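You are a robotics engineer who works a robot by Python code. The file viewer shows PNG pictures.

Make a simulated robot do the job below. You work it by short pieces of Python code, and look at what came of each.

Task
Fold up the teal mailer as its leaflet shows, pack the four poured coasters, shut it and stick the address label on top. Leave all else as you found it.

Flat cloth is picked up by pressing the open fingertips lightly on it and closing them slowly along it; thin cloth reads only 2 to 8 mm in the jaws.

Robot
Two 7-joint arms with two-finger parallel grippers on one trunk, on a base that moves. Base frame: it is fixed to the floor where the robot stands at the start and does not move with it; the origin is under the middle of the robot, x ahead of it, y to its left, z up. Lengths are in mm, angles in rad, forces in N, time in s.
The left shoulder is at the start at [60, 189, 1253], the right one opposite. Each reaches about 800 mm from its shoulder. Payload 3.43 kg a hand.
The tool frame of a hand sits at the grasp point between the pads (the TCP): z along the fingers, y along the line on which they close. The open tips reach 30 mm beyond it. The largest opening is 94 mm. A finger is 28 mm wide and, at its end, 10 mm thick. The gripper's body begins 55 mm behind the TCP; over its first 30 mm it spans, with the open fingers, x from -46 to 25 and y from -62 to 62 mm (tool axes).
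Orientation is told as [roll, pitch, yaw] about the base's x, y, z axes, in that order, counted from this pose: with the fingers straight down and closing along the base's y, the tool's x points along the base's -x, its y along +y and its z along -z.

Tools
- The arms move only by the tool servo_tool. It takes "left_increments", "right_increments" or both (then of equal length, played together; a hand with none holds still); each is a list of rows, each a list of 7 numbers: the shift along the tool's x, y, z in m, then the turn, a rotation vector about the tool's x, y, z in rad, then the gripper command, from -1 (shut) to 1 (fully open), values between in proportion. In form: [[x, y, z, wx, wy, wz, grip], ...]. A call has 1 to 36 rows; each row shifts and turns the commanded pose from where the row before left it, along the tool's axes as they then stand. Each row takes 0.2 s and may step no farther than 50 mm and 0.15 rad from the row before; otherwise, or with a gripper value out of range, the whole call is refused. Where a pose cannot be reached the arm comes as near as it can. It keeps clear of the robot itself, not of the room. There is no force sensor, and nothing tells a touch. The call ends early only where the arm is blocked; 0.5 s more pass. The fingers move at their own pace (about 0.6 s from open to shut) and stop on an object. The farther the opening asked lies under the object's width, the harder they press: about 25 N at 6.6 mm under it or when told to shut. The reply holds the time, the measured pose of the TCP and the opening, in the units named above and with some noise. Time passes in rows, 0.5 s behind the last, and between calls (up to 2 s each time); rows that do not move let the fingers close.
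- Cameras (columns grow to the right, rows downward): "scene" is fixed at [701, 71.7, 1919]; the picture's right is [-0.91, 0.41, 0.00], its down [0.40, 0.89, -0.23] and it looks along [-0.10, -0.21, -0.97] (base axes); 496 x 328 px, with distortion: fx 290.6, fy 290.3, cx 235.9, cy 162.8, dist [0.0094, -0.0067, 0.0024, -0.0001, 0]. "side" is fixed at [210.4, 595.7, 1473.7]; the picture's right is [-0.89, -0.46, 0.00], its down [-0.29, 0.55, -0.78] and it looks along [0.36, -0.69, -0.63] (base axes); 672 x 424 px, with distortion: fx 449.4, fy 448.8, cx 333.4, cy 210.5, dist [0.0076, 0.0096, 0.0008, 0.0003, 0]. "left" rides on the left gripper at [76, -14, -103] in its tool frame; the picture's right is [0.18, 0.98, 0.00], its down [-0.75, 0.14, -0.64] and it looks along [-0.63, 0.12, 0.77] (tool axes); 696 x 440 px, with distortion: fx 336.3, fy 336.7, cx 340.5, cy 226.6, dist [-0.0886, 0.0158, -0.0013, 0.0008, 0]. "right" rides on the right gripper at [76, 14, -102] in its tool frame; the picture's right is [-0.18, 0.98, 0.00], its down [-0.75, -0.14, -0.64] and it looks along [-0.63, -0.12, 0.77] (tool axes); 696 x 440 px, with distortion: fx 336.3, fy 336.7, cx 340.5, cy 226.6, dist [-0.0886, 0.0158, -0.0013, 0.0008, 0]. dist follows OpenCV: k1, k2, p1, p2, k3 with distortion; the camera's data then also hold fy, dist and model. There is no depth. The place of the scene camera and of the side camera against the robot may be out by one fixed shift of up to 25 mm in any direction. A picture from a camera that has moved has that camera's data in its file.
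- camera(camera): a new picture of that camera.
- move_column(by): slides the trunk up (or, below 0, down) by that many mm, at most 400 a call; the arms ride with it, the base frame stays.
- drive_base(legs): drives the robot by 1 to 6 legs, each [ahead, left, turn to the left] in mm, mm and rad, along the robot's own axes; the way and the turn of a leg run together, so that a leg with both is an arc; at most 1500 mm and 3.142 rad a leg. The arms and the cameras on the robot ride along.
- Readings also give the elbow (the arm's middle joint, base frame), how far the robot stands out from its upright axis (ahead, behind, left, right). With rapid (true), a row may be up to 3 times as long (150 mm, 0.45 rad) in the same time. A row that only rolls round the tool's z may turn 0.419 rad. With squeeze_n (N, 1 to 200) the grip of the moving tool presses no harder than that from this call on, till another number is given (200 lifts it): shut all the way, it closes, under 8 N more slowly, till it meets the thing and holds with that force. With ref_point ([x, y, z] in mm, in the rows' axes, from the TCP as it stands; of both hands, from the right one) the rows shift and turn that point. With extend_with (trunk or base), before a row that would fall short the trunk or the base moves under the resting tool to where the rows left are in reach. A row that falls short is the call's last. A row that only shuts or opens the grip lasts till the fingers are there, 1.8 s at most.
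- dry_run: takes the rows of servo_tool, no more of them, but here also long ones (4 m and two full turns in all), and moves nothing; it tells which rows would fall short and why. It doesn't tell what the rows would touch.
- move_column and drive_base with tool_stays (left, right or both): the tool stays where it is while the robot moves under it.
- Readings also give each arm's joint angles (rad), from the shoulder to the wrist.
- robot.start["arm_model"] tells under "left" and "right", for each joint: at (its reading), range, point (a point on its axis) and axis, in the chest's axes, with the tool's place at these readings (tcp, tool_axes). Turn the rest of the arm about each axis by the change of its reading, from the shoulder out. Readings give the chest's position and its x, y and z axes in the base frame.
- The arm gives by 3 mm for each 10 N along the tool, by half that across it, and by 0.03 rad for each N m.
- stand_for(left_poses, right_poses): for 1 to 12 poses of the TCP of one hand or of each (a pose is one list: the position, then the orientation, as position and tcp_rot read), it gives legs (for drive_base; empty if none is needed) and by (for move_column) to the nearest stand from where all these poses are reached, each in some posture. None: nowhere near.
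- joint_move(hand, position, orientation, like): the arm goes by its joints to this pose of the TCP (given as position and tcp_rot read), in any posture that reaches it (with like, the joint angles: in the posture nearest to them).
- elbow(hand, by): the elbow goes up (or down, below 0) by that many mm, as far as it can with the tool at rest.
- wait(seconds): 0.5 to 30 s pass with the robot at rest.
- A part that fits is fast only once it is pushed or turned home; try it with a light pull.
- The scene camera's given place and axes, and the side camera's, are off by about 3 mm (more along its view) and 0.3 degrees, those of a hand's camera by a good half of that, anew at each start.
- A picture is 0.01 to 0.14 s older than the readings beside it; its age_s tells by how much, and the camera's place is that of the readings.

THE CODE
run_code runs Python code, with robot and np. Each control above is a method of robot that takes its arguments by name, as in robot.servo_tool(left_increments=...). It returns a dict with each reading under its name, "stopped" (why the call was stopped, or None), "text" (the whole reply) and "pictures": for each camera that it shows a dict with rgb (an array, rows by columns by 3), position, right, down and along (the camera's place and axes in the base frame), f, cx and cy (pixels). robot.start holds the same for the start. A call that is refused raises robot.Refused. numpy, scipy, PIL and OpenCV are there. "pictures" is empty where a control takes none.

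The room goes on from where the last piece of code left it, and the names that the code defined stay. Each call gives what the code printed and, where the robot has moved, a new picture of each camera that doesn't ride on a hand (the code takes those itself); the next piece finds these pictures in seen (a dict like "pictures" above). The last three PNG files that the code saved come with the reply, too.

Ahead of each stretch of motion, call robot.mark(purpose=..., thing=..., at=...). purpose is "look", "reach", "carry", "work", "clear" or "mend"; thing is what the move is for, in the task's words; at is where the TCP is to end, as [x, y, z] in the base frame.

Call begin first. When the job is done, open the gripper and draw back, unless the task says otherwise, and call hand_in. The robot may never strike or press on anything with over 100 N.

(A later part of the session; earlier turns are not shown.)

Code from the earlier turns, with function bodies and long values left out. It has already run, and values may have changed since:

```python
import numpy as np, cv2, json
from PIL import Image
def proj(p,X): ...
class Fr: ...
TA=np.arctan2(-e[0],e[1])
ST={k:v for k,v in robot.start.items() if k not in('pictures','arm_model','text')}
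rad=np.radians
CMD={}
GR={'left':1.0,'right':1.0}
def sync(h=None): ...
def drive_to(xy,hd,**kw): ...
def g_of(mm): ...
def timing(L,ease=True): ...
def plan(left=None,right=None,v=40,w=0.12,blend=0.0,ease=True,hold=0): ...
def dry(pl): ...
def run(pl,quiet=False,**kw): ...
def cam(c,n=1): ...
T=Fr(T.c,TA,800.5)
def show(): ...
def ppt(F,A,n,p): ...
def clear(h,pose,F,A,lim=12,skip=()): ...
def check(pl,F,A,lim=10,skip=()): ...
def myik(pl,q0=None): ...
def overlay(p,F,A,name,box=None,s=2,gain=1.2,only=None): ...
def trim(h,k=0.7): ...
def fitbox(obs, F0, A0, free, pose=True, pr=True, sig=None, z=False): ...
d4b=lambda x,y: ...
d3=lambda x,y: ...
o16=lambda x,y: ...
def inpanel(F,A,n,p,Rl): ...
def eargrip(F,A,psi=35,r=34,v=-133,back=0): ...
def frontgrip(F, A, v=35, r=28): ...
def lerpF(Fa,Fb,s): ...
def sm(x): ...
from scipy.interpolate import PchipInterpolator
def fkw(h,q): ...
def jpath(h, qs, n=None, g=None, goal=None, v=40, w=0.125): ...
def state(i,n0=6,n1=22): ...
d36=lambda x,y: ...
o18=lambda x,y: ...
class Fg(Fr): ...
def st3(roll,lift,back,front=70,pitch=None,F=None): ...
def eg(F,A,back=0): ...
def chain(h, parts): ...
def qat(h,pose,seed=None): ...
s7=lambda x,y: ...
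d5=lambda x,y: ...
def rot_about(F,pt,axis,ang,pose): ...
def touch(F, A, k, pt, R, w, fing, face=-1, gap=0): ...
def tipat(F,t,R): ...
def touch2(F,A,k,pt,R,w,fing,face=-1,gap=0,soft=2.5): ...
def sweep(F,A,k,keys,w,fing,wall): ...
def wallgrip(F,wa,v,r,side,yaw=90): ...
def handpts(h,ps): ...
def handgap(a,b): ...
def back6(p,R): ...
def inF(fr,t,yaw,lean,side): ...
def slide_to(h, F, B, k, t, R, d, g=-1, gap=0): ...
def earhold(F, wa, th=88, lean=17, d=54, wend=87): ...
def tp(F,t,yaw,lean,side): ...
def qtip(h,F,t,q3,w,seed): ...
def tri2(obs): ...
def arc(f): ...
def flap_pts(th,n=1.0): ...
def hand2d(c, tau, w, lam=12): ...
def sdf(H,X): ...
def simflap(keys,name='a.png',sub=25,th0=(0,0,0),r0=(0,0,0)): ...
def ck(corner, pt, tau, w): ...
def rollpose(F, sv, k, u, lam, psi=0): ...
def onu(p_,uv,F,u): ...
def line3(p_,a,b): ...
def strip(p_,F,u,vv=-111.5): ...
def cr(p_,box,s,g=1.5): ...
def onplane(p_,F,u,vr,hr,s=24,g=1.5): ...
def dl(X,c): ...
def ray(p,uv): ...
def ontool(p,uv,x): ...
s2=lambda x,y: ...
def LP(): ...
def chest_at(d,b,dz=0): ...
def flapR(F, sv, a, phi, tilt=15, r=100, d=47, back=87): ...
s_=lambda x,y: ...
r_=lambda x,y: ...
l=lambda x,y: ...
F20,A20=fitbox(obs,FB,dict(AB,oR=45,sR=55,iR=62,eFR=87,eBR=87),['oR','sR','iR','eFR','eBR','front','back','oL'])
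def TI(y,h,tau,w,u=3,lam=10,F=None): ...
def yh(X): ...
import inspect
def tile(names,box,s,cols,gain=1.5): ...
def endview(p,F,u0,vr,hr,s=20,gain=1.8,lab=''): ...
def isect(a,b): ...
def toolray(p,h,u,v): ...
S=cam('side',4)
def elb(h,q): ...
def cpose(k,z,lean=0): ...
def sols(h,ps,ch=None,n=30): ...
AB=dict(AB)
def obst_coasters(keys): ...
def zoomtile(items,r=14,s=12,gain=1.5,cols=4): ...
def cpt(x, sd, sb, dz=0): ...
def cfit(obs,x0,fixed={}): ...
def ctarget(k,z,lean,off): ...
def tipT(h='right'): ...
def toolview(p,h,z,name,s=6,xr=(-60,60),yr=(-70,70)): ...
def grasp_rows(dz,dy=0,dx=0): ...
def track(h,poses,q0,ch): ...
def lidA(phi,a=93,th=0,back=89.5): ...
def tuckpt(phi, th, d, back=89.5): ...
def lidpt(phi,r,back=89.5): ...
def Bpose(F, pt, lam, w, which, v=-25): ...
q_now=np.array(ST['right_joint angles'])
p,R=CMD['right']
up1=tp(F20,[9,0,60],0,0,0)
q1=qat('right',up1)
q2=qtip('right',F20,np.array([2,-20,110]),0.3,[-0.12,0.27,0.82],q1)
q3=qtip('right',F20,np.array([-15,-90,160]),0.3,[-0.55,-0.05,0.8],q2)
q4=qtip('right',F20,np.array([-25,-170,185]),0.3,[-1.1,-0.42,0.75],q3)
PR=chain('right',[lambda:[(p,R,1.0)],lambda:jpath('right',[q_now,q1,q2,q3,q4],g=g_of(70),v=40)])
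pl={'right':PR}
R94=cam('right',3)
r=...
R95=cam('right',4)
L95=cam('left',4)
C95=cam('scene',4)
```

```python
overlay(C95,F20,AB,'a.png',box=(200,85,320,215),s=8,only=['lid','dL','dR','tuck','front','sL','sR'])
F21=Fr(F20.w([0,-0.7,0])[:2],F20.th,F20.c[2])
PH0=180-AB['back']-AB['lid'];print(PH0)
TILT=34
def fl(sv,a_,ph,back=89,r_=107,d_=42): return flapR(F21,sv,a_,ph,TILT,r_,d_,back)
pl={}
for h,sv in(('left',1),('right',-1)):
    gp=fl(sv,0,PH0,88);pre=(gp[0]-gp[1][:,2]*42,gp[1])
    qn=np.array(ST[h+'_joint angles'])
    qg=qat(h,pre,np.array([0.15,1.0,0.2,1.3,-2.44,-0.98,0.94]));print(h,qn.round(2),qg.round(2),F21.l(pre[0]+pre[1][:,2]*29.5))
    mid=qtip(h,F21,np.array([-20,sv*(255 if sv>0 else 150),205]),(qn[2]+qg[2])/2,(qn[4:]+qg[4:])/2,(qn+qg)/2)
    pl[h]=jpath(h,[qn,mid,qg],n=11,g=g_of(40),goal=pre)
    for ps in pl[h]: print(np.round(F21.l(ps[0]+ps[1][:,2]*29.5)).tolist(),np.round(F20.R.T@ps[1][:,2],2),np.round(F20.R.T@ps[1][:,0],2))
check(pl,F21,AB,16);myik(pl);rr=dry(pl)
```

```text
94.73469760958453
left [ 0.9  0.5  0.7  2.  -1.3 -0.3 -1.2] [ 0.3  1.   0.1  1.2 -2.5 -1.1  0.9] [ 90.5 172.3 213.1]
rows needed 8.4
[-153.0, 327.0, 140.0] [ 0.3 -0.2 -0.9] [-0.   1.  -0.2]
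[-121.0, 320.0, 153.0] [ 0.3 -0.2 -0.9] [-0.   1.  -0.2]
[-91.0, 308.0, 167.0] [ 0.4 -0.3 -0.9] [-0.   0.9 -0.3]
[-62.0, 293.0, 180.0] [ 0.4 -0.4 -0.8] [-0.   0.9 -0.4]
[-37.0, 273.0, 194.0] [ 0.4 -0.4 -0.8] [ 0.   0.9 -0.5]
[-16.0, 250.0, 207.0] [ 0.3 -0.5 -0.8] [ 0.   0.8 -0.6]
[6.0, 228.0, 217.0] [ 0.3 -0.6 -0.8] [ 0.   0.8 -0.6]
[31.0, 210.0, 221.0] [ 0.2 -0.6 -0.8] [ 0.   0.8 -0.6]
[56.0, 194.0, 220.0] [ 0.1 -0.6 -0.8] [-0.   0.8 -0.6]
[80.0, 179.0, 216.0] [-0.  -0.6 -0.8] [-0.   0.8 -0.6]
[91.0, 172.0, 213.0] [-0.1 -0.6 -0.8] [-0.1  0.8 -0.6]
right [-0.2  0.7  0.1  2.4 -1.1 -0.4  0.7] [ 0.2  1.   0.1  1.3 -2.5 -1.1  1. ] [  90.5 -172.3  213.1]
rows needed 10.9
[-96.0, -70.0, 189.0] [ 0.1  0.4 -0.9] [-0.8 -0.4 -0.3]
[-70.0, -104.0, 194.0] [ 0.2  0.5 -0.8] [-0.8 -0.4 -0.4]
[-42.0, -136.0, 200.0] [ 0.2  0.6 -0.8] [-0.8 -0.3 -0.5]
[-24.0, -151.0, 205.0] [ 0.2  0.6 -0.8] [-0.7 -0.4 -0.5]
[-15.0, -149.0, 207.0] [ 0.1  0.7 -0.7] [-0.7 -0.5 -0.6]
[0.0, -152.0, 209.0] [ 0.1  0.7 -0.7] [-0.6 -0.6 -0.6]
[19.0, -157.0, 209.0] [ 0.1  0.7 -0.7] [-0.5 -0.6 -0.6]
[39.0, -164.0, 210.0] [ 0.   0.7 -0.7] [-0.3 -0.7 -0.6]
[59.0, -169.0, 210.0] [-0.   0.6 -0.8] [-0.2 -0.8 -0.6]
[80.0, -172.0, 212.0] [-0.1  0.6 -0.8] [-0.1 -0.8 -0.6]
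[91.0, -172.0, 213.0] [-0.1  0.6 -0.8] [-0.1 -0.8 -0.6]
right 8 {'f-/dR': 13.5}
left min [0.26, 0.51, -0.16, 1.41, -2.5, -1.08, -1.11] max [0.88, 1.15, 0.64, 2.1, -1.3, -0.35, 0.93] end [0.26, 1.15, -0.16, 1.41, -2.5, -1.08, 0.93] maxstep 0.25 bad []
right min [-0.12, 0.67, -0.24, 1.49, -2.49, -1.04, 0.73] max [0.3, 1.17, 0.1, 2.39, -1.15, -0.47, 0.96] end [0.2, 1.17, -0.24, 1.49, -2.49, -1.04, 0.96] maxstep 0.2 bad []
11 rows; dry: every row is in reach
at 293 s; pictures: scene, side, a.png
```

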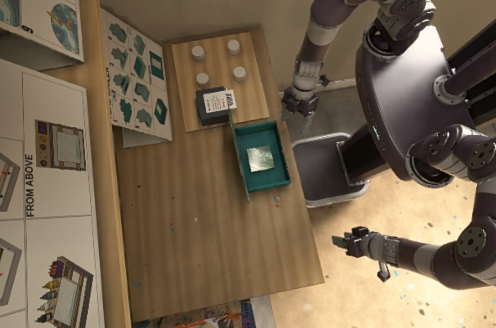

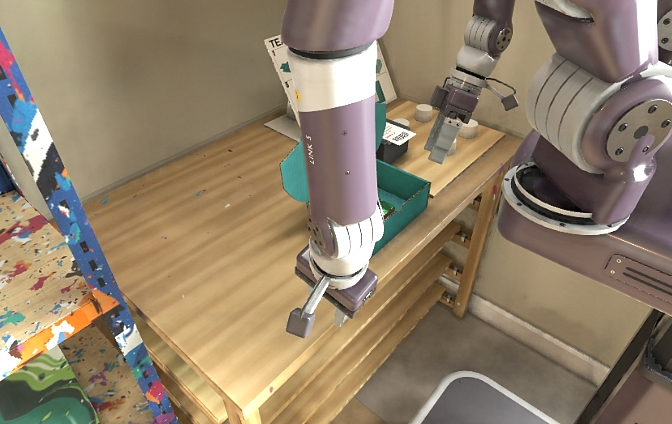

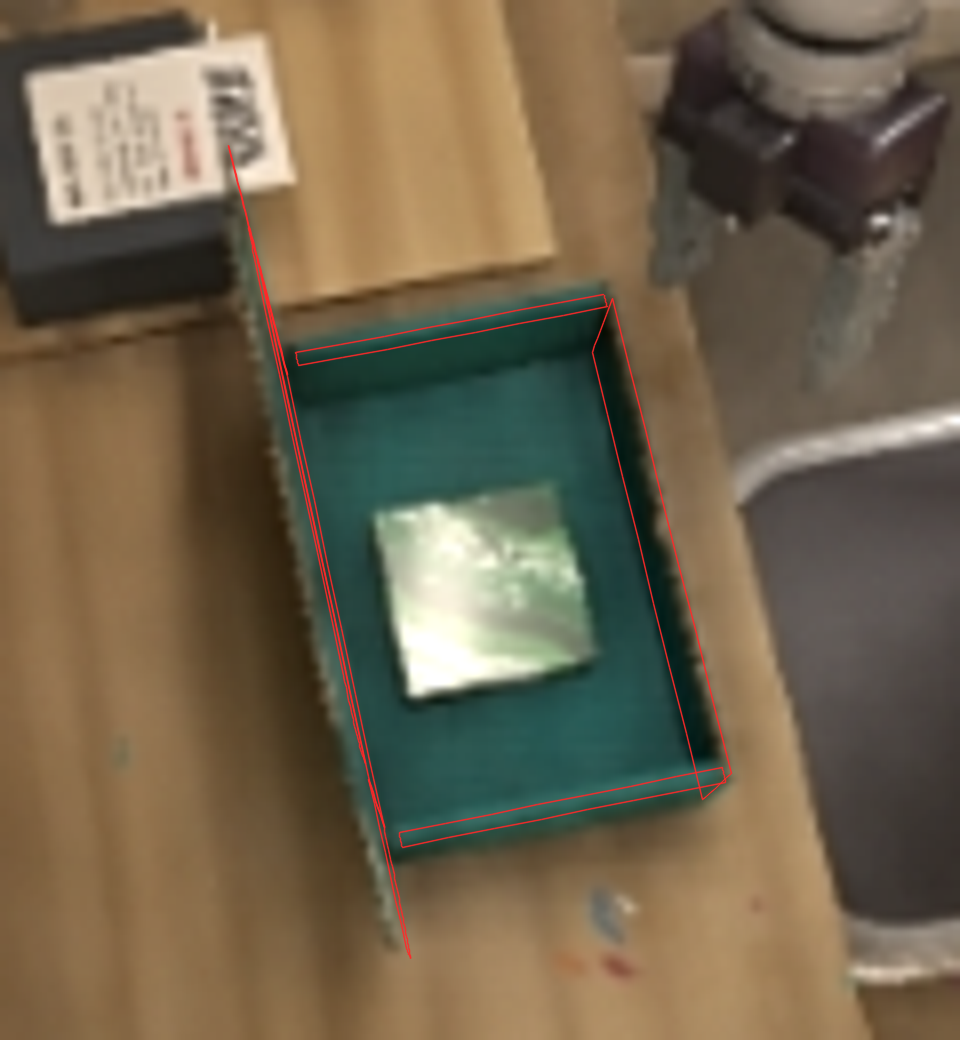

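```python
PH0=96.0;A95=dict(AB);A95['lid']=180-88-PH0
pl={}
for h,sv in(('left',1),('right',-1)):
    gp=fl(sv,0,PH0,88);pre=(gp[0]-gp[1][:,2]*42,gp[1])
    qn=np.array(ST[h+'_joint angles'])
    qg=qat(h,pre,np.array([0.15,1.0,0.2,1.3,-2.44,-0.98,0.94]))
    mid=qtip(h,F21,np.array([-20,255,205]) if sv>0 else np.array([12,-150,214]),(qn[2]+qg[2])/2,(qn[4:]+qg[4:])/2,(qn+qg)/2)
    pl[h]=jpath(h,[qn,mid,qg],n=12,g=g_of(40),goal=pre)
print([np.round(F21.l(ps[0]+ps[1][:,2]*29.5)).tolist() for ps in pl['right']])
check(pl,F21,A95,16);myik(pl);rr=dry(pl)
if 'every row is in reach' in rr['text'] and not any(clear(h,ps,F21,A95,11) for h in pl for ps in pl[h]):
    robot.mark(purpose='reach',thing="the lid's two dust flaps",at=fl(-1,0,PH0,88)[0].tolist())
    r=run(pl)
    R96=cam('right',3);L96=cam('left',3)
    on=['back','lid','dL','dR','sL','sR','tuck','floor']
    overlay(R96,F21,A95,'a.png',s=2,only=on);overlay(L96,F21,A95,'b.png',s=2,only=on)
```

```text
rows needed 8.6
rows needed 11.1
[[-95.0, -68.0, 190.0], [-66.0, -96.0, 196.0], [-36.0, -123.0, 202.0], [-7.0, -145.0, 209.0], [9.0, -151.0, 214.0], [19.0, -149.0, 217.0], [32.0, -151.0, 218.0], [46.0, -156.0, 218.0], [60.0, -161.0, 217.0], [74.0, -166.0, 215.0], [87.0, -171.0, 214.0], [94.0, -172.0, 213.0]]
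right 9 {'f-/dR': 15.3}
left min [0.26, 0.51, -0.16, 1.37, -2.52, -1.12, -1.11] max [0.88, 1.17, 0.64, 2.1, -1.3, -0.35, 0.97] end [0.26, 1.17, -0.16, 1.37, -2.52, -1.12, 0.97] maxstep 0.23 bad []
right min [-0.14, 0.67, -0.24, 1.44, -2.51, -1.08, 0.72] max [0.28, 1.19, 0.1, 2.39, -1.12, -0.46, 1.0] end [0.2, 1.19, -0.24, 1.44, -2.51, -1.08, 1.0] maxstep 0.18 bad []
12 rows; dry: every row is in reach
left err [0.2 4.2 0.7] [-5.9 -3.4  2.1] open 40.7 q [0.27, 1.13, -0.13, 1.37, -2.52, -1.13, 0.96]
right err [ 1.5  2.6 -0.2] [-2.6 -2.8  2.2] open 39.9 q [0.19, 1.13, -0.18, 1.44, -2.5, -1.07, 1.0]
at 296 s; pictures: scene, side, a.png, b.png
```

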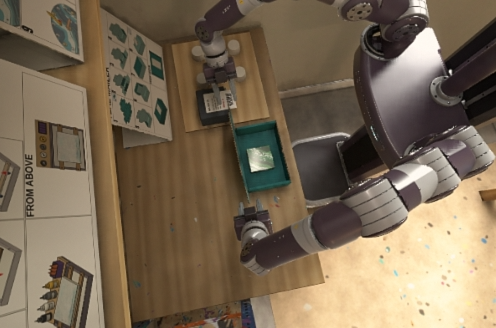

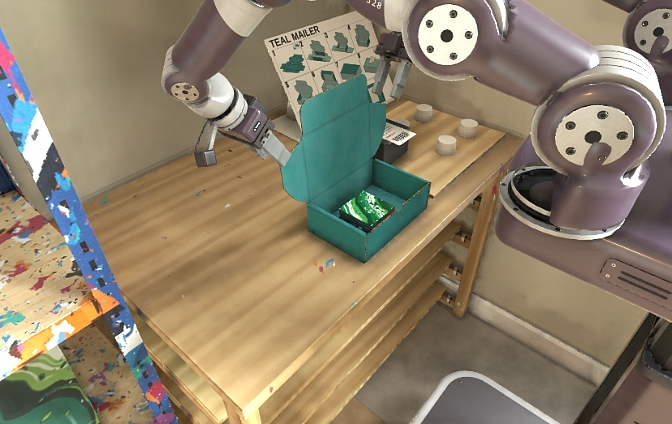

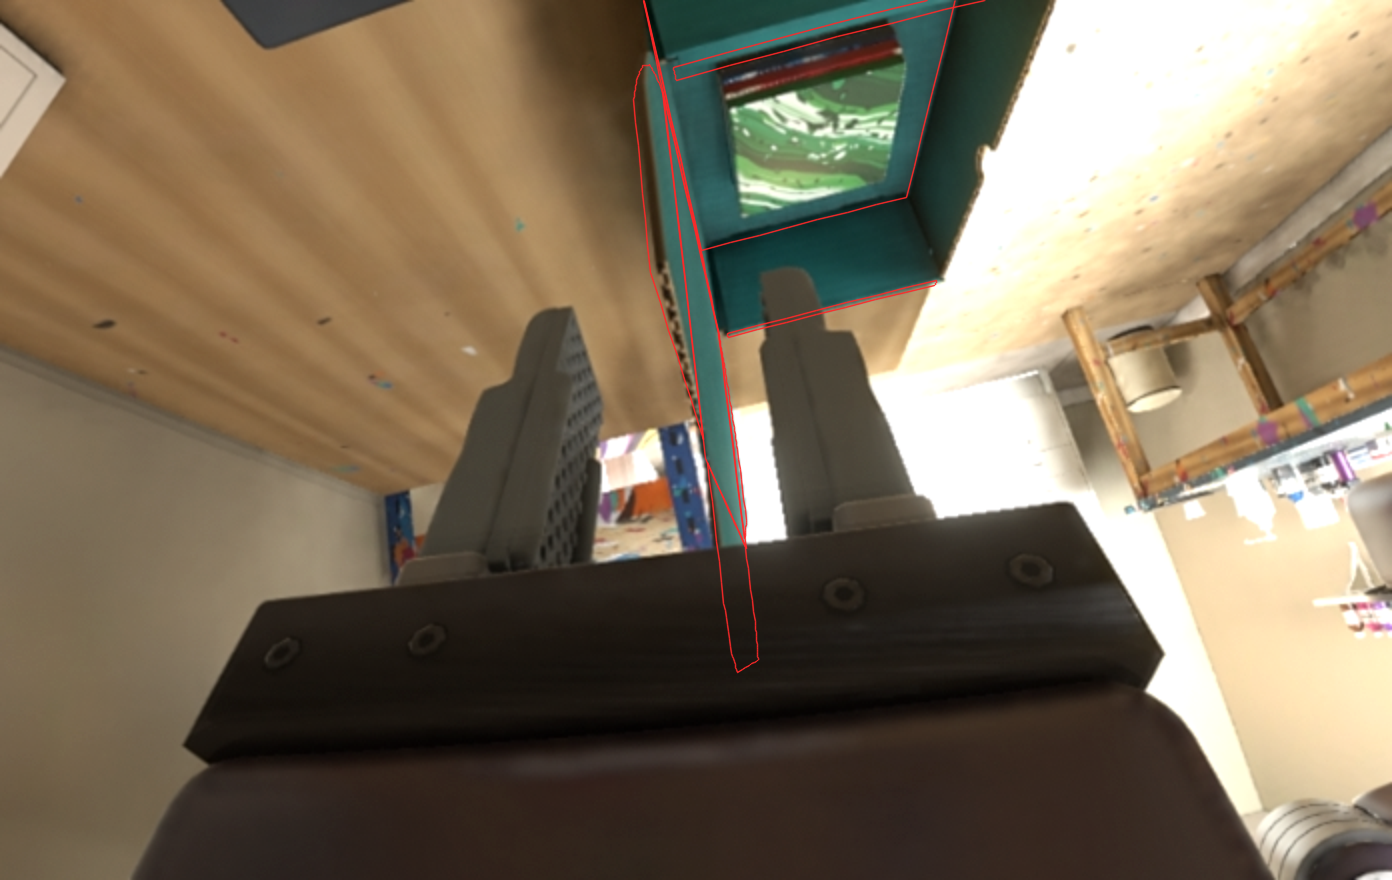

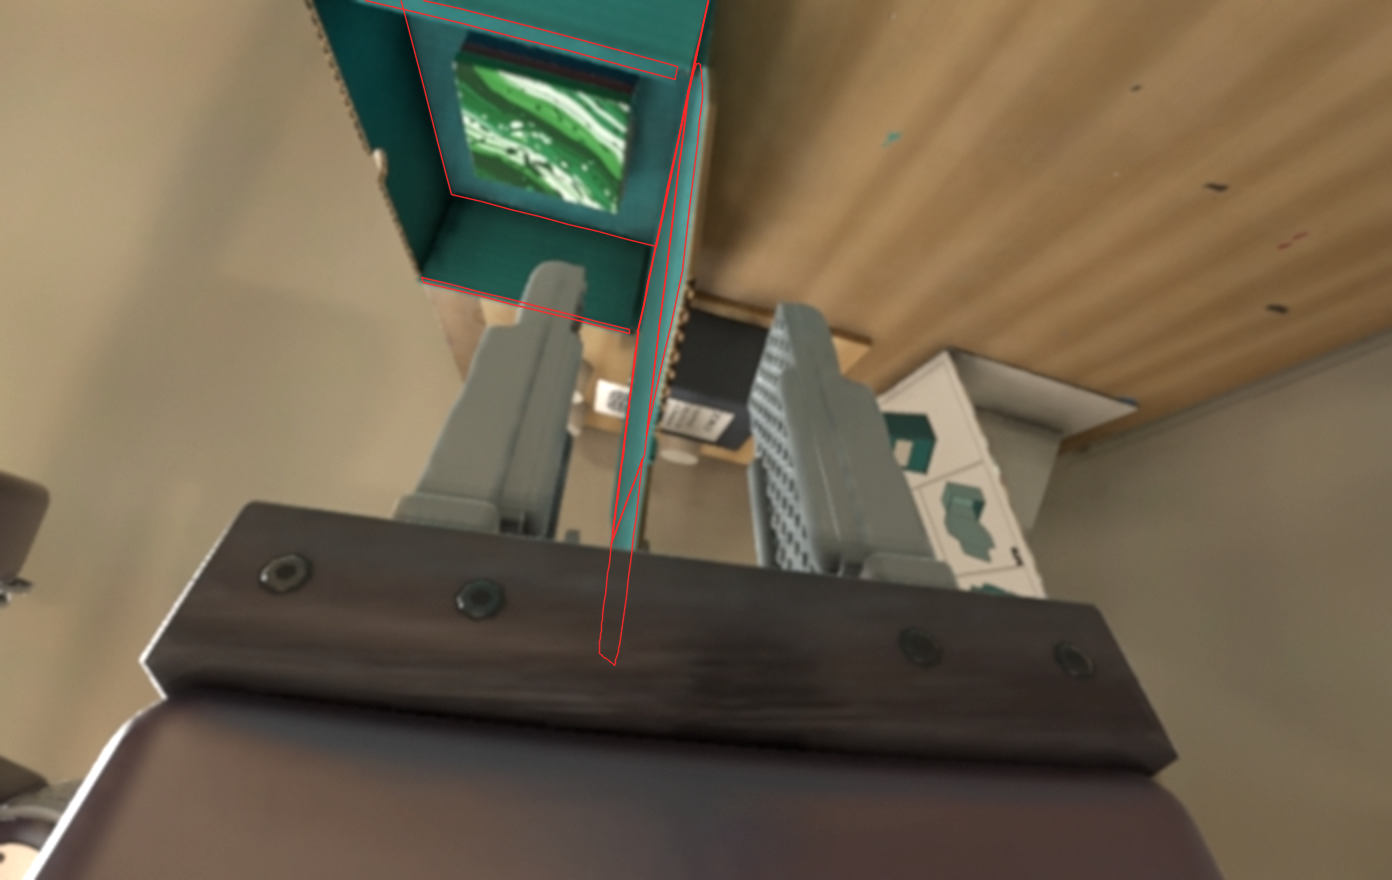

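```python
print(proj(R96,ppt(F21,A95,'dR',[[268,-170.3],[291,-106.8],[214.5,-170.3]])),proj(L96,ppt(F21,A95,'dL',[[268,170.3],[291,106.8],[214.5,170.3]])))
Image.fromarray(zoomtile([(R96,(331,132)),(R96,(350,212)),(R96,(327,30)),(R96,(454,99)),(R96,(470,139)),(R96,(493,76)),(L96,(345,141)),(L96,(328,215)),(L96,(353,36)),(L96,(226,97)),(L96,(211,140)),(L96,(189,78))],gain=1.5)).save('a.png')
```

```text
[[324.8 135.9]
 [351.3 219.2]
 [316.4  49.4]] [[340.9 134.5]
 [322.8 217.2]
 [350.6  48.5]]
at 296 s; pictures: a.png
```

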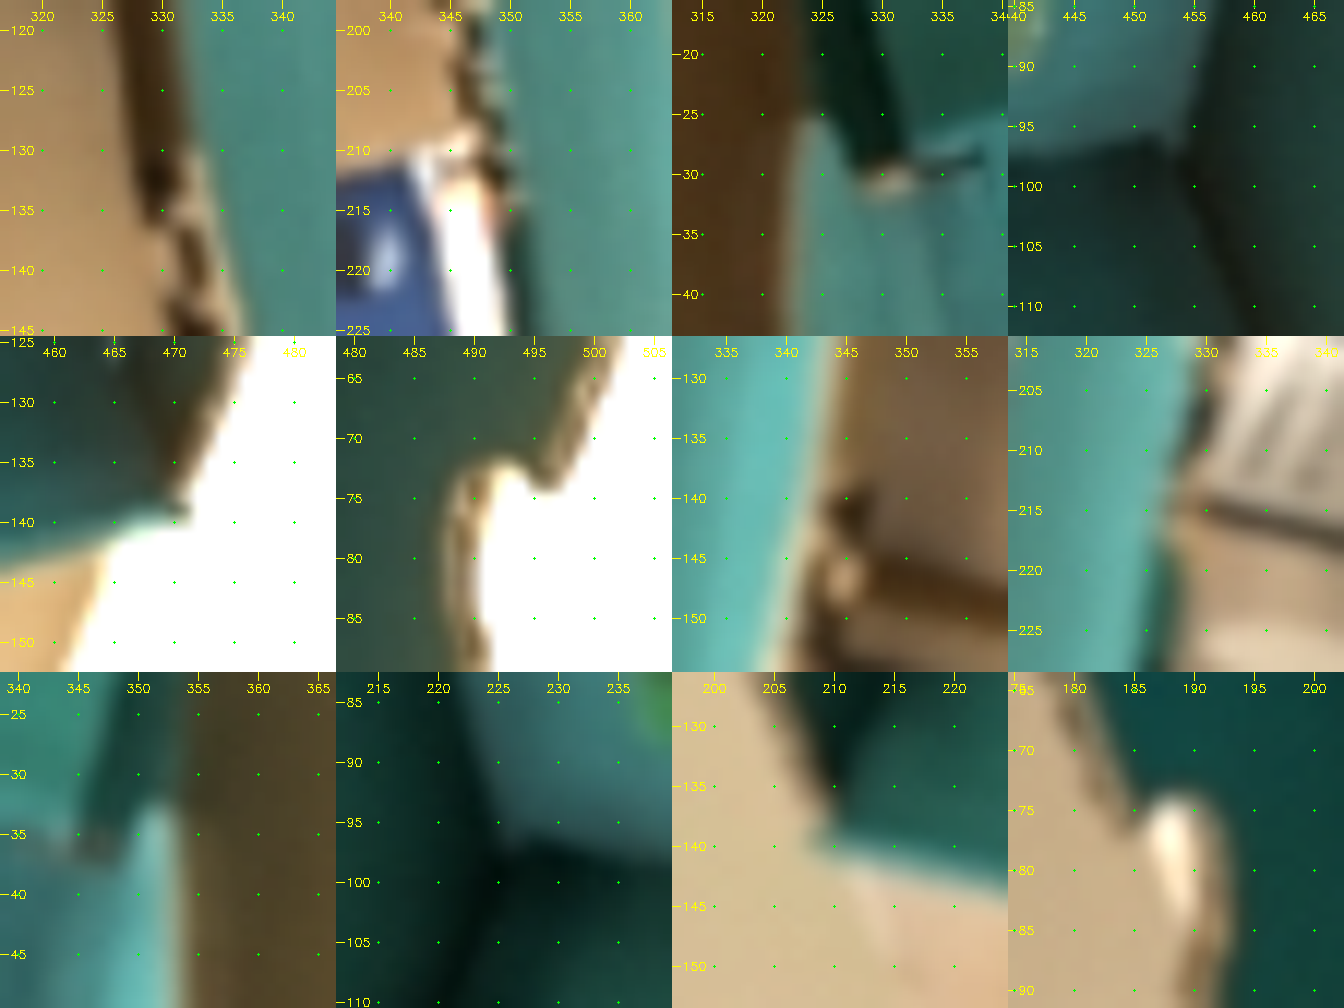

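```python
oR_=[(R96,'dR',[268,-170.3],(332,131)),(R96,'dR',[291,-106.8],(351,213.5)),(R96,'oR',[78,-190.3,-1],(329.5,30)),(R96,'floor',[-76.3,110],(453.5,97.5)),(R96,'oL',[-78,190.3,-1],(471,139.5))]
oL_=[(L96,'dL',[268,170.3],(343,140)),(L96,'dL',[291,106.8],(327,217)),(L96,'oL',[78,190.3,-1],(347,37)),(L96,'floor',[-76.3,-110],(226,97)),(L96,'oR',[-78,-190.3,-1],(208.3,140))]
FR_,AR_=fitbox(oR_,F21,A95,['lid','dR'],z=True,sig=4)
FL_,AL_=fitbox(oL_,F21,A95,['lid','dL'],z=True,sig=4)
Fb_,Ab_=fitbox(oR_+oL_,F21,A95,['lid','dL','dR'],z=True,sig=4)
```

```text
shift [-0.8 -0.5 -2.3] turn 0.03 {'lid': -4.1, 'dR': 0.9} res [-0.1 -1.3  0.1  1.8  0.3  1.   0.1 -4.1 -0.5  0.2] T [ 125.9 -474.3   -0.4] 0.5
shift [ 1.1 -3.7 -1. ] turn -0.43 {'lid': -4.4, 'dL': 1.7} res [ 0.1 -1.6 -0.1  1.7 -0.2  0.5 -0.5 -2.4  0.6  0.7] T [ 127.8 -477.5    0.9] 0.1
shift [ 0.6 -2.5 -0.2] turn -0.56 {'lid': -4.2, 'dL': 1.2, 'dR': 0.9} res [-0.1 -1.  -0.7  3.7 -0.1  0.1 -1.1 -3.1 -1.7  1.6  0.1 -1.4 -1.4  2.1 -0.5  0.2 -1.4 -2.7 -0.3  0.6] T [ 127.3 -476.3    1.7] -0.1
at 296 s; pictures: none, as the robot has not moved
```

```python
F22=Fr(F21.w([0.4,-2.2,0])[:2],F21.th-rad(0.4),F21.c[2])
def fl(sv,a_,ph,back=89,r_=107,d_=42):
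    p,R=flapR(F22,sv,a_,ph,TILT,r_,d_,back);return p,R
trim('left',0.8);trim('right',0.8)
gl=fl(1,0,96.4,88);gr=fl(-1,0,96.4,88)
pl=plan(left=[(gl[0]-gl[1][:,2]*24,gl[1],g_of(28),20),(*gl,g_of(18),18)],right=[(gr[0]-gr[1][:,2]*24,gr[1],g_of(28),20),(*gr,g_of(18),18)])
pl['left']+=[(*gl,g_of(18)),(*gl,-1)];pl['right']+=[(*gr,g_of(18)),(*gr,-1)]
robot.mark(purpose='reach',thing="the lid's two dust flaps",at=gr[0].tolist())
r=run(pl,squeeze_n=12)
R97=cam('right',2);L97=cam('left',2)
A97=lidA(96.4,0,0,88)
overlay(R97,F22,A97,'a.png',s=2,only=on);overlay(L97,F22,A97,'b.png',s=2,only=on)
```

```text
left err [-0.8 -2.1 -0.6] [ 4.1 -1.1 -0.2] open 2.2 q [0.2, 1.18, -0.1, 1.36, -2.48, -1.05, 0.96]
right err [ 0.5 -1.2 -0.6] [4.2 0.8 1.5] open 1.9 q [0.16, 1.18, -0.14, 1.42, -2.46, -1.01, 0.98]
at 300 s; pictures: scene, side, a.png, b.png
```

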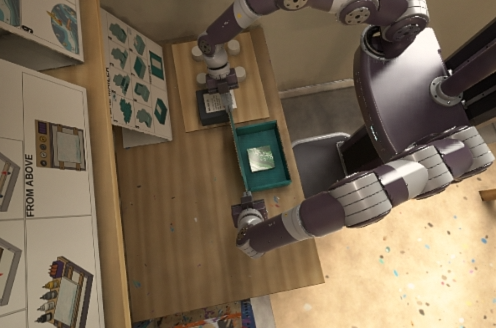

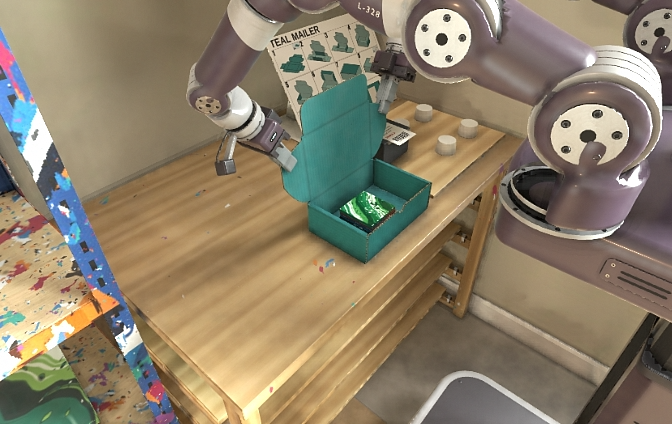

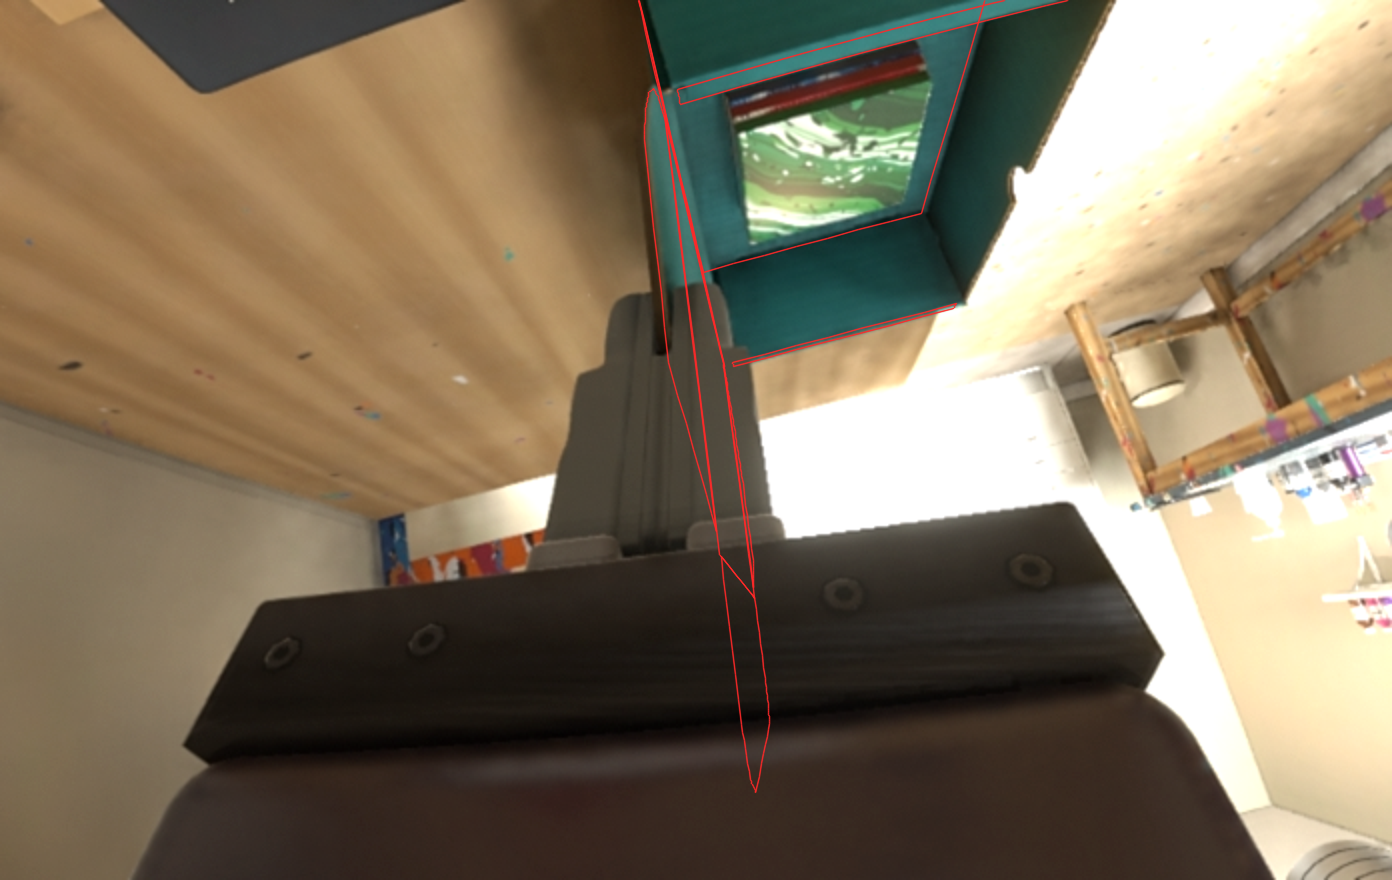

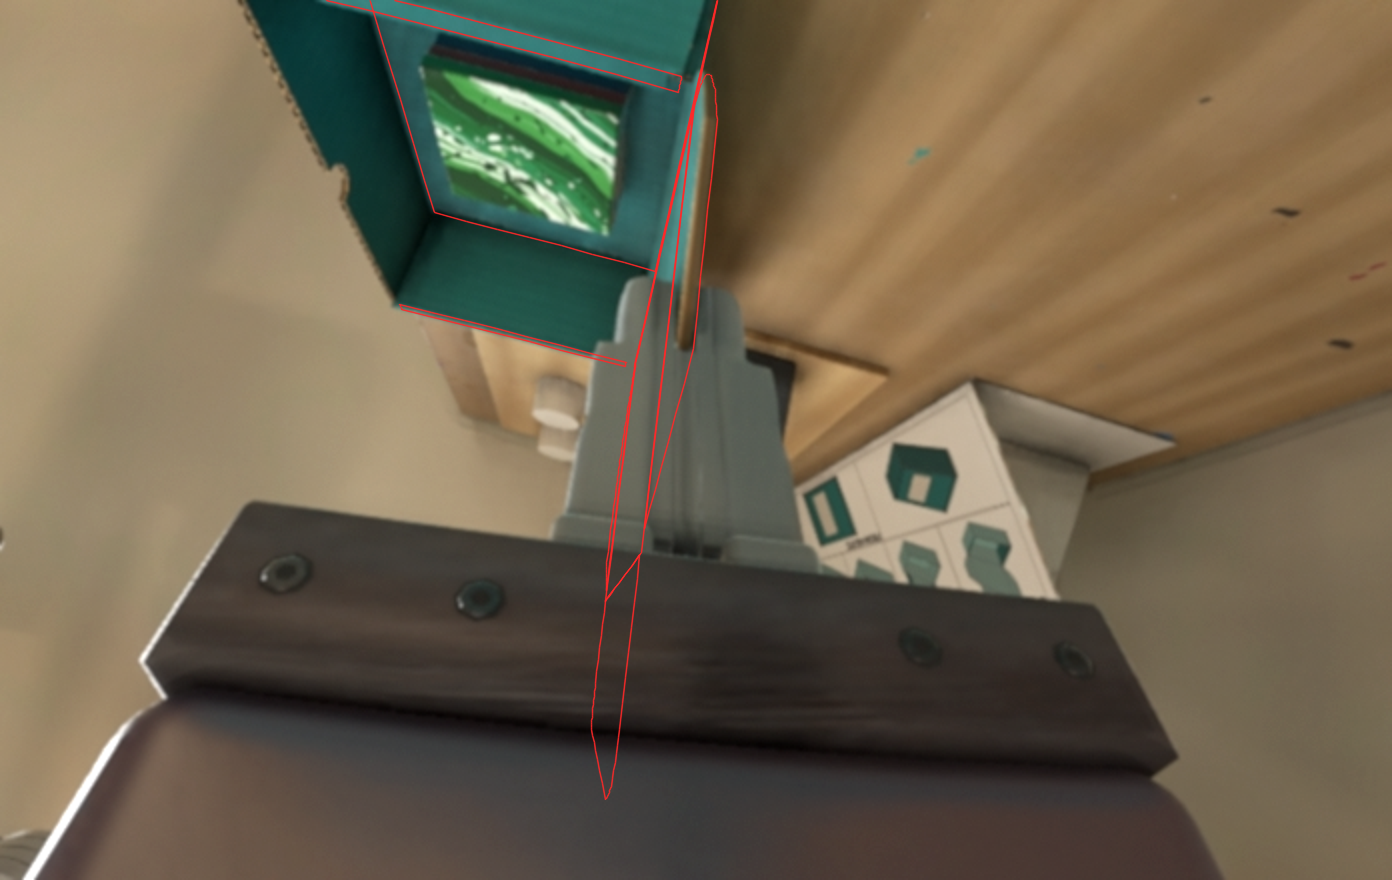

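```python
def path2(keys,step):
    K=np.array(keys,float);c=np.r_[0,np.cumsum(np.linalg.norm(np.diff(K[:,:2],axis=0),axis=1))];f=PchipInterpolator(c,K)
    return [f(s*c[-1]) for s in timing(c[-1]/step)]
kp=path2([(0,96.4,88),(30,95,88),(60,92,88.3),(80,87,88.7),(92,79,89),(95,68,89.3)],6.8)
pl={h:[(*fl(sv,*k),-1) for k in kp] for h,sv in(('left',1),('right',-1))}
As=[lidA(k[1],k[0],0,k[2]) for k in kp]
check(pl,F22,As,14,skip=('dL','dR'));myik(pl);rr=dry(pl);print(min(handgap(a,b) for a,b in zip(pl['left'],pl['right'])))
if 'every row is in reach' in rr['text']:
    robot.mark(purpose='work',thing="fold the lid's two dust flaps in",at=pl['right'][-1][0].tolist())
    r=run(pl)
    R98=cam('right',2);L98=cam('left',2)
    overlay(R98,F22,As[-1],'a.png',s=2,only=on);overlay(L98,F22,As[-1],'b.png',s=2,only=on)
```

```text
left min [-0.42, 0.47, -0.08, 1.42, -2.44, -1.26, -0.0] max [0.22, 1.14, 0.9, 2.02, 0.41, -0.44, 0.96] end [-0.42, 0.61, 0.9, 1.94, 0.41, -1.26, 0.2] maxstep 0.29 bad []
right min [-0.54, 0.54, -0.13, 1.49, -2.42, -1.24, -0.03] max [0.16, 1.14, 0.74, 2.07, 0.53, -0.42, 0.99] end [-0.54, 0.71, 0.74, 2.01, 0.53, -1.24, 0.21] maxstep 0.31 bad []
17 rows; dry: every row is in reach
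68.0
left err [-3.1 -2.9  3.1] [4.4 2.8 5.6] open 2.2 q [-0.44, 0.63, 0.85, 1.98, 0.43, -1.26, 0.2]
right err [-2.5 -1.7  0.9] [ 1.4  4.  -8.2] open 2.0 q [-0.54, 0.75, 0.65, 2.07, 0.52, -1.26, 0.23]
at 304 s; pictures: scene, side, a.png, b.png
```

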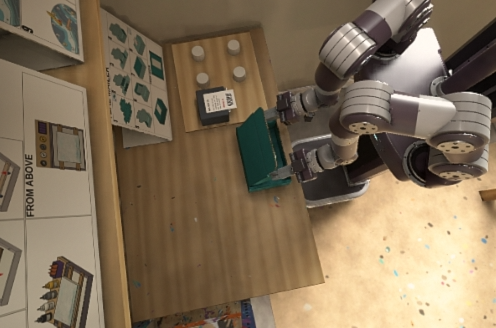

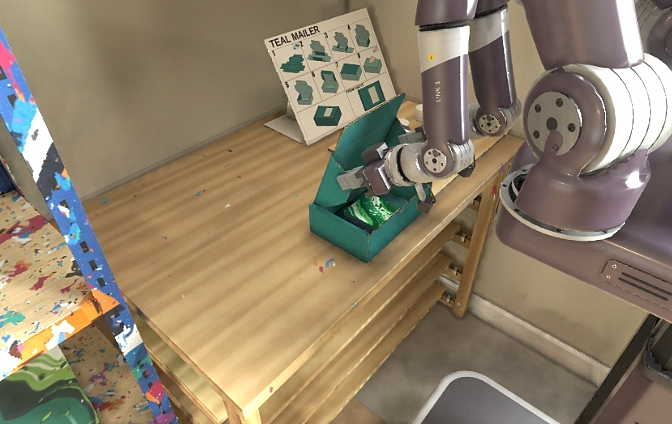

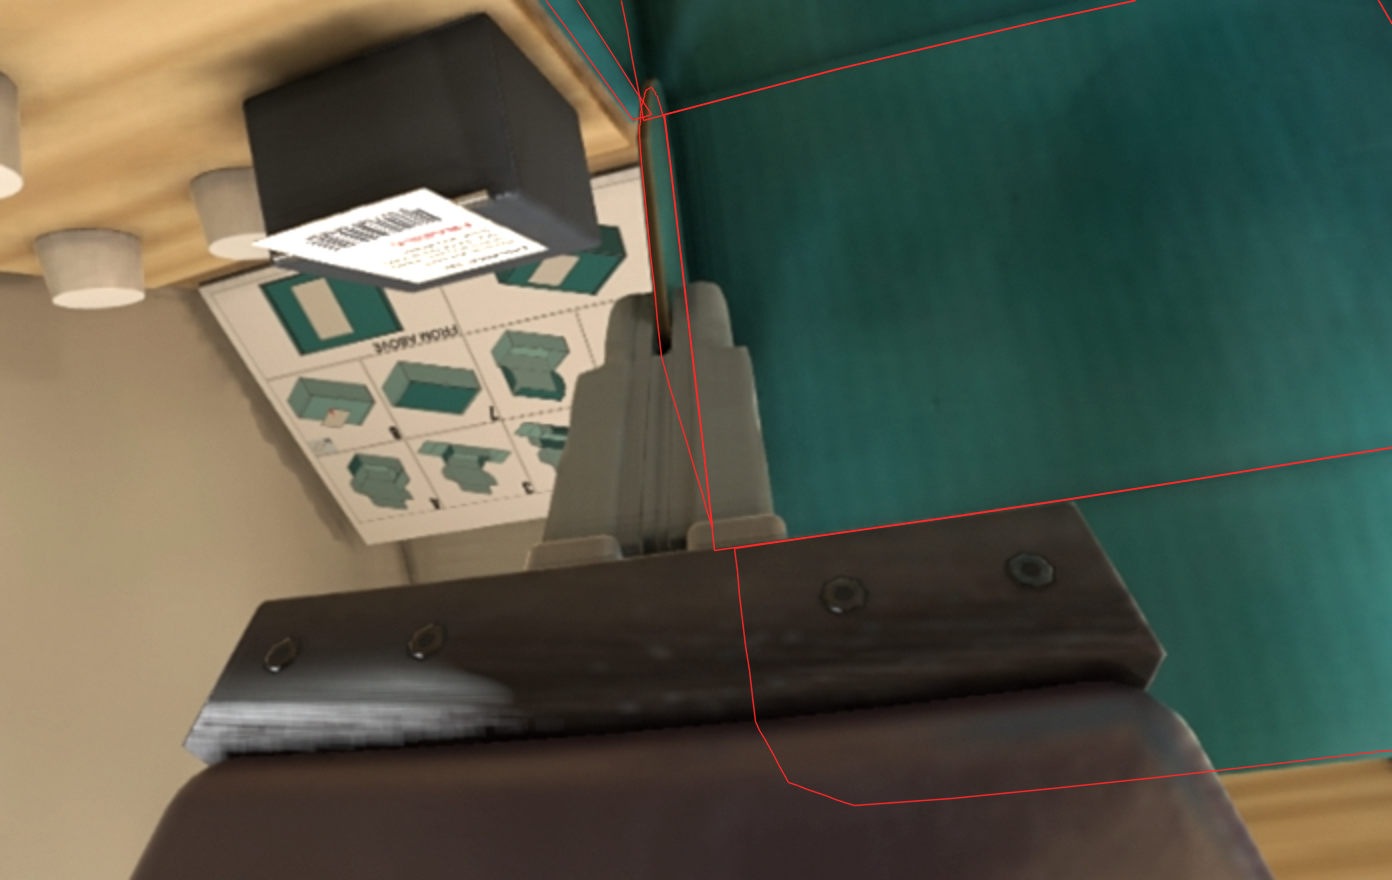

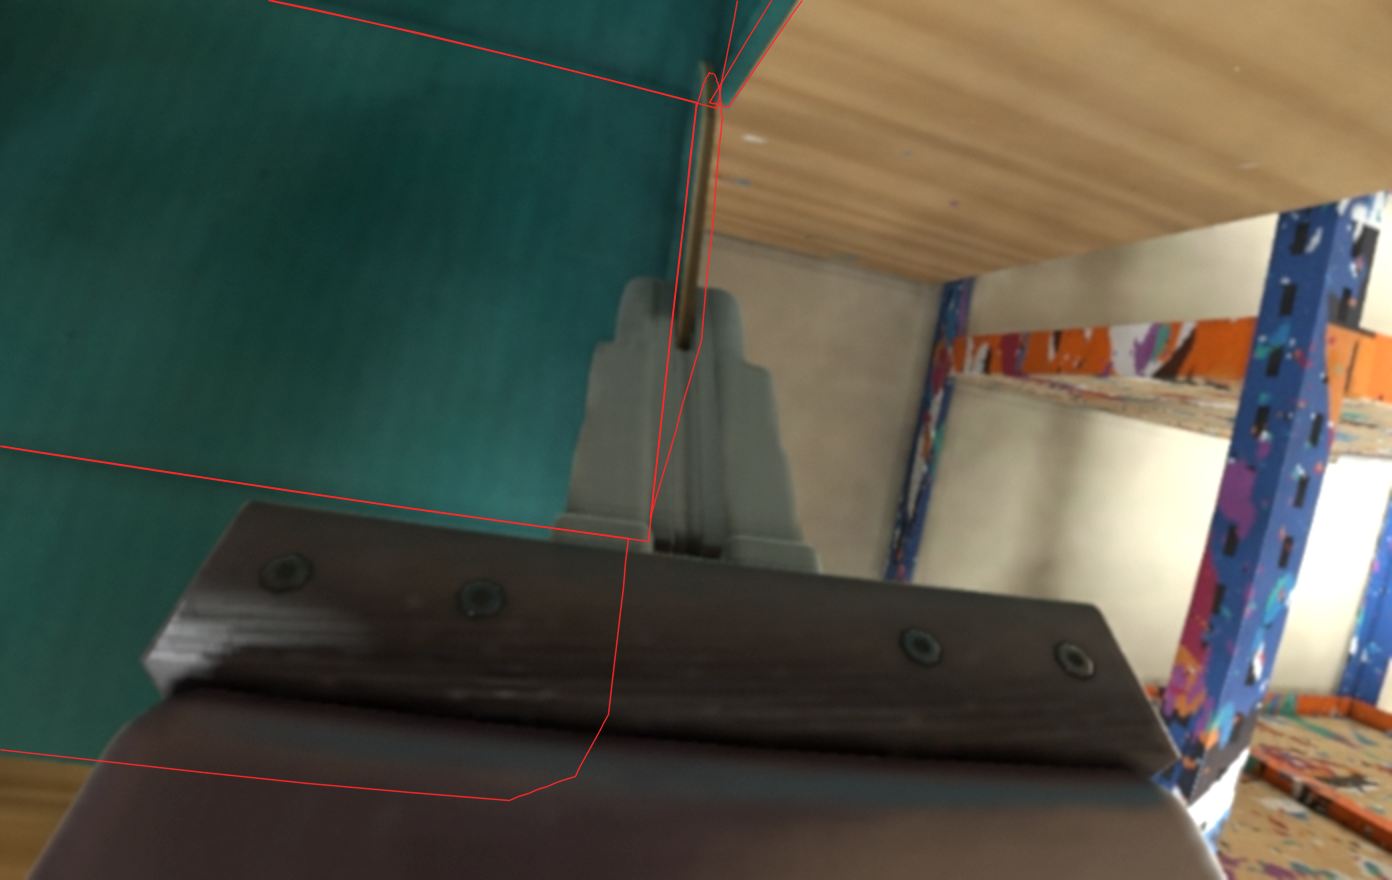

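```python
S98=cam('side',4)
overlay(S98,F22,As[-1],'a.png',box=(290,80,460,280),s=5,only=['front','oL','lid','dL','tuck','back','oR'])
overlay(seen['side'] if False else S,F20,AB,'b.png',box=(290,80,460,280),s=5,only=['front','oL','lid','dL','tuck','back','oR'])
kp=path2([(95,68,89.3),(95,50,89.5),(94,36,89.5)],6.5)
pl={h:[(*fl(sv,*k),-1) for k in kp] for h,sv in(('left',1),('right',-1))}
As2=[lidA(k[1],k[0],0,k[2]) for k in kp]
check(pl,F22,As2,20,skip=('dL','dR'));myik(pl);rr=dry(pl)
```

```text
left 4 {'f+/oL': 18.9, 'f+/sL': 17.4, 'f+/iL': 18.5, 'f-/sL': 19.5, 'f-/iL': 20.0}
left 5 {'f+/front': 13.5, 'f+/eFL': 16.7, 'f+/oL': 12.9, 'f+/sL': 11.2, 'f+/iL': 12.4, 'f-/front': 14.2, 'f-/oL': 19.2, 'f-/sL': 13.8, 'f-/iL': 14.1}
right 4 {'f+/sR': 19.5, 'f+/iR': 20.0, 'f-/oR': 18.9, 'f-/sR': 17.4, 'f-/iR': 18.5}
right 5 {'f+/front': 14.2, 'f+/oR': 19.2, 'f+/sR': 13.8, 'f+/iR': 14.1, 'f-/front': 13.5, 'f-/eFR': 16.7, 'f-/oR': 12.9, 'f-/sR': 11.2, 'f-/iR': 12.4}
left min [-0.62, 0.68, 0.9, 1.33, 0.43, -1.94, 0.23] max [-0.45, 1.27, 1.07, 1.93, 0.72, -1.36, 0.4] end [-0.62, 1.27, 1.06, 1.33, 0.72, -1.94, 0.39] maxstep 0.17 bad []
right min [-0.75, 0.8, 0.69, 1.48, 0.54, -1.91, 0.26] max [-0.56, 1.36, 0.84, 2.03, 0.85, -1.35, 0.44] end [-0.75, 1.36, 0.83, 1.48, 0.85, -1.91, 0.44] maxstep 0.17 bad []
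6 rows; dry: right hand would fall short: row 6 (row 6: the arm would meet the robot's body; short by 4.0 mm and 0.035 rad; another posture of the arm reaches the last pose; with extend_with the robot looks for a place from which the rows are in reach)
at 304 s; pictures: scene, side, a.png, b.png
```

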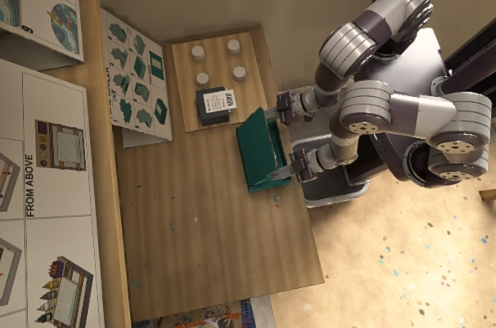

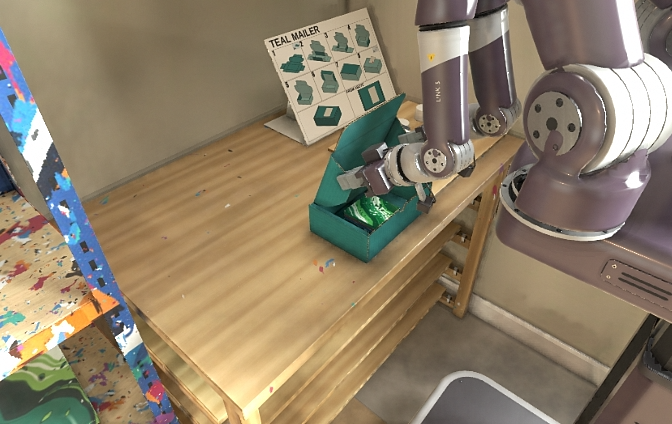

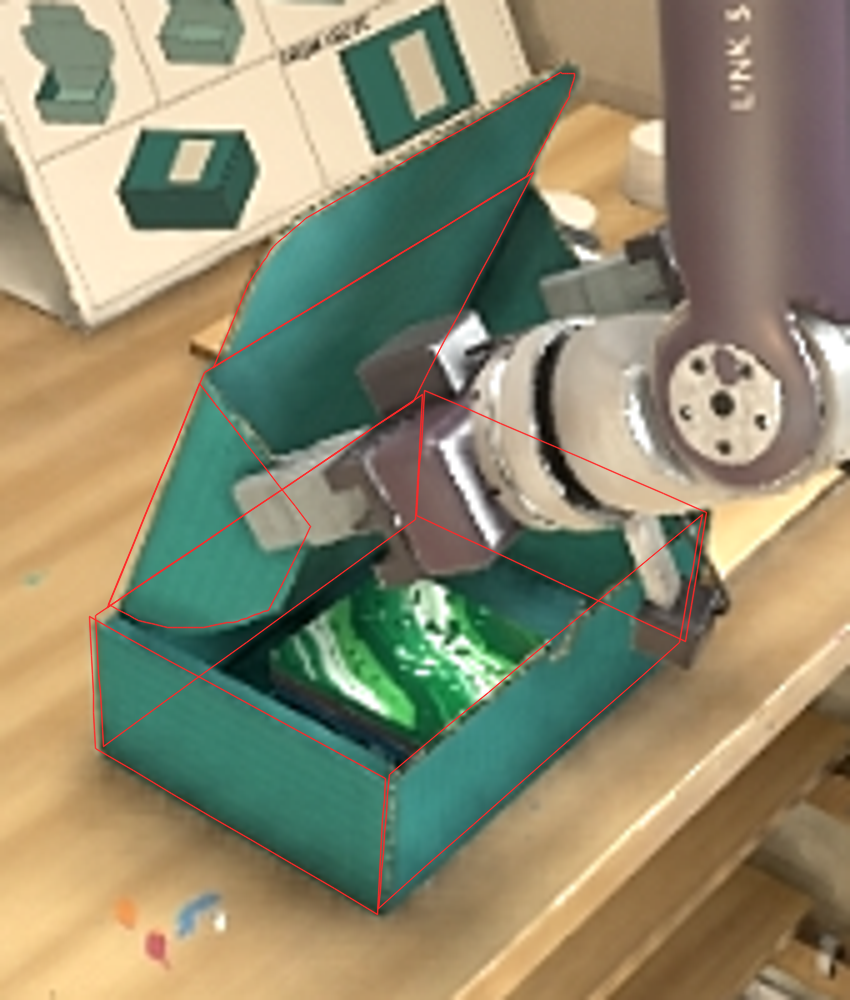

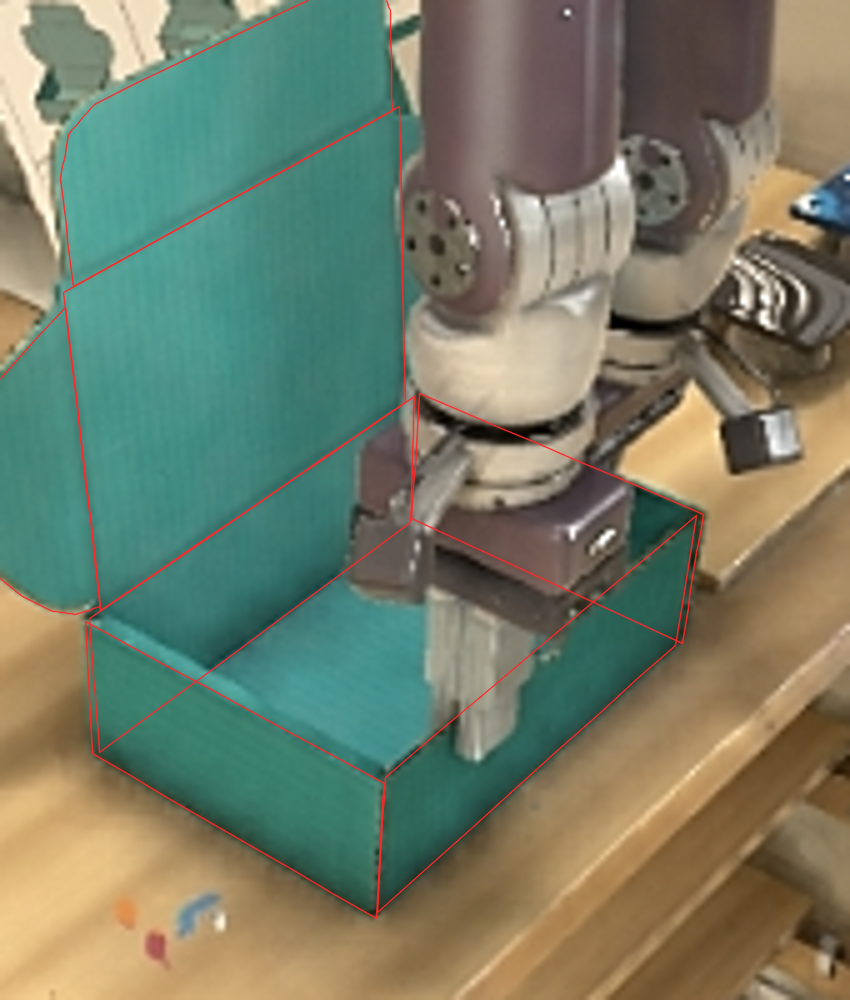

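```python
kp=path2([(95,68,89.3),(95,52,89.5),(94,39,89.5)],6.5)
pl={h:[(*fl(sv,*k),-1) for k in kp] for h,sv in(('left',1),('right',-1))}
rr=dry(pl)
if 'every row is in reach' in rr['text']:
    robot.mark(purpose='work',thing="lower the lid with its dust flaps inside",at=pl['right'][-1][0].tolist())
    r=run(pl)
    A99=lidA(39,94,0)
    R99=cam('right',3);L99=cam('left',3);S99=cam('side',4)
    on2=on+['front','oL','oR']
    overlay(R99,F22,A99,'a.png',s=2,only=on2);overlay(L99,F22,A99,'b.png',s=2,only=on2)
    overlay(S99,F22,A99,'c.png',box=(290,80,460,280),s=5,only=['front','oL','lid','dL','tuck','back','oR'])
```

```text
6 rows; dry: left hand would fall short: row 5 (row 5: the arm would meet the other arm; short by 9.0 mm and 0.052 rad; another posture of the arm reaches the last pose; with extend_with the robot looks for a place from which the rows are in reach)
at 304 s; pictures: scene, side
```

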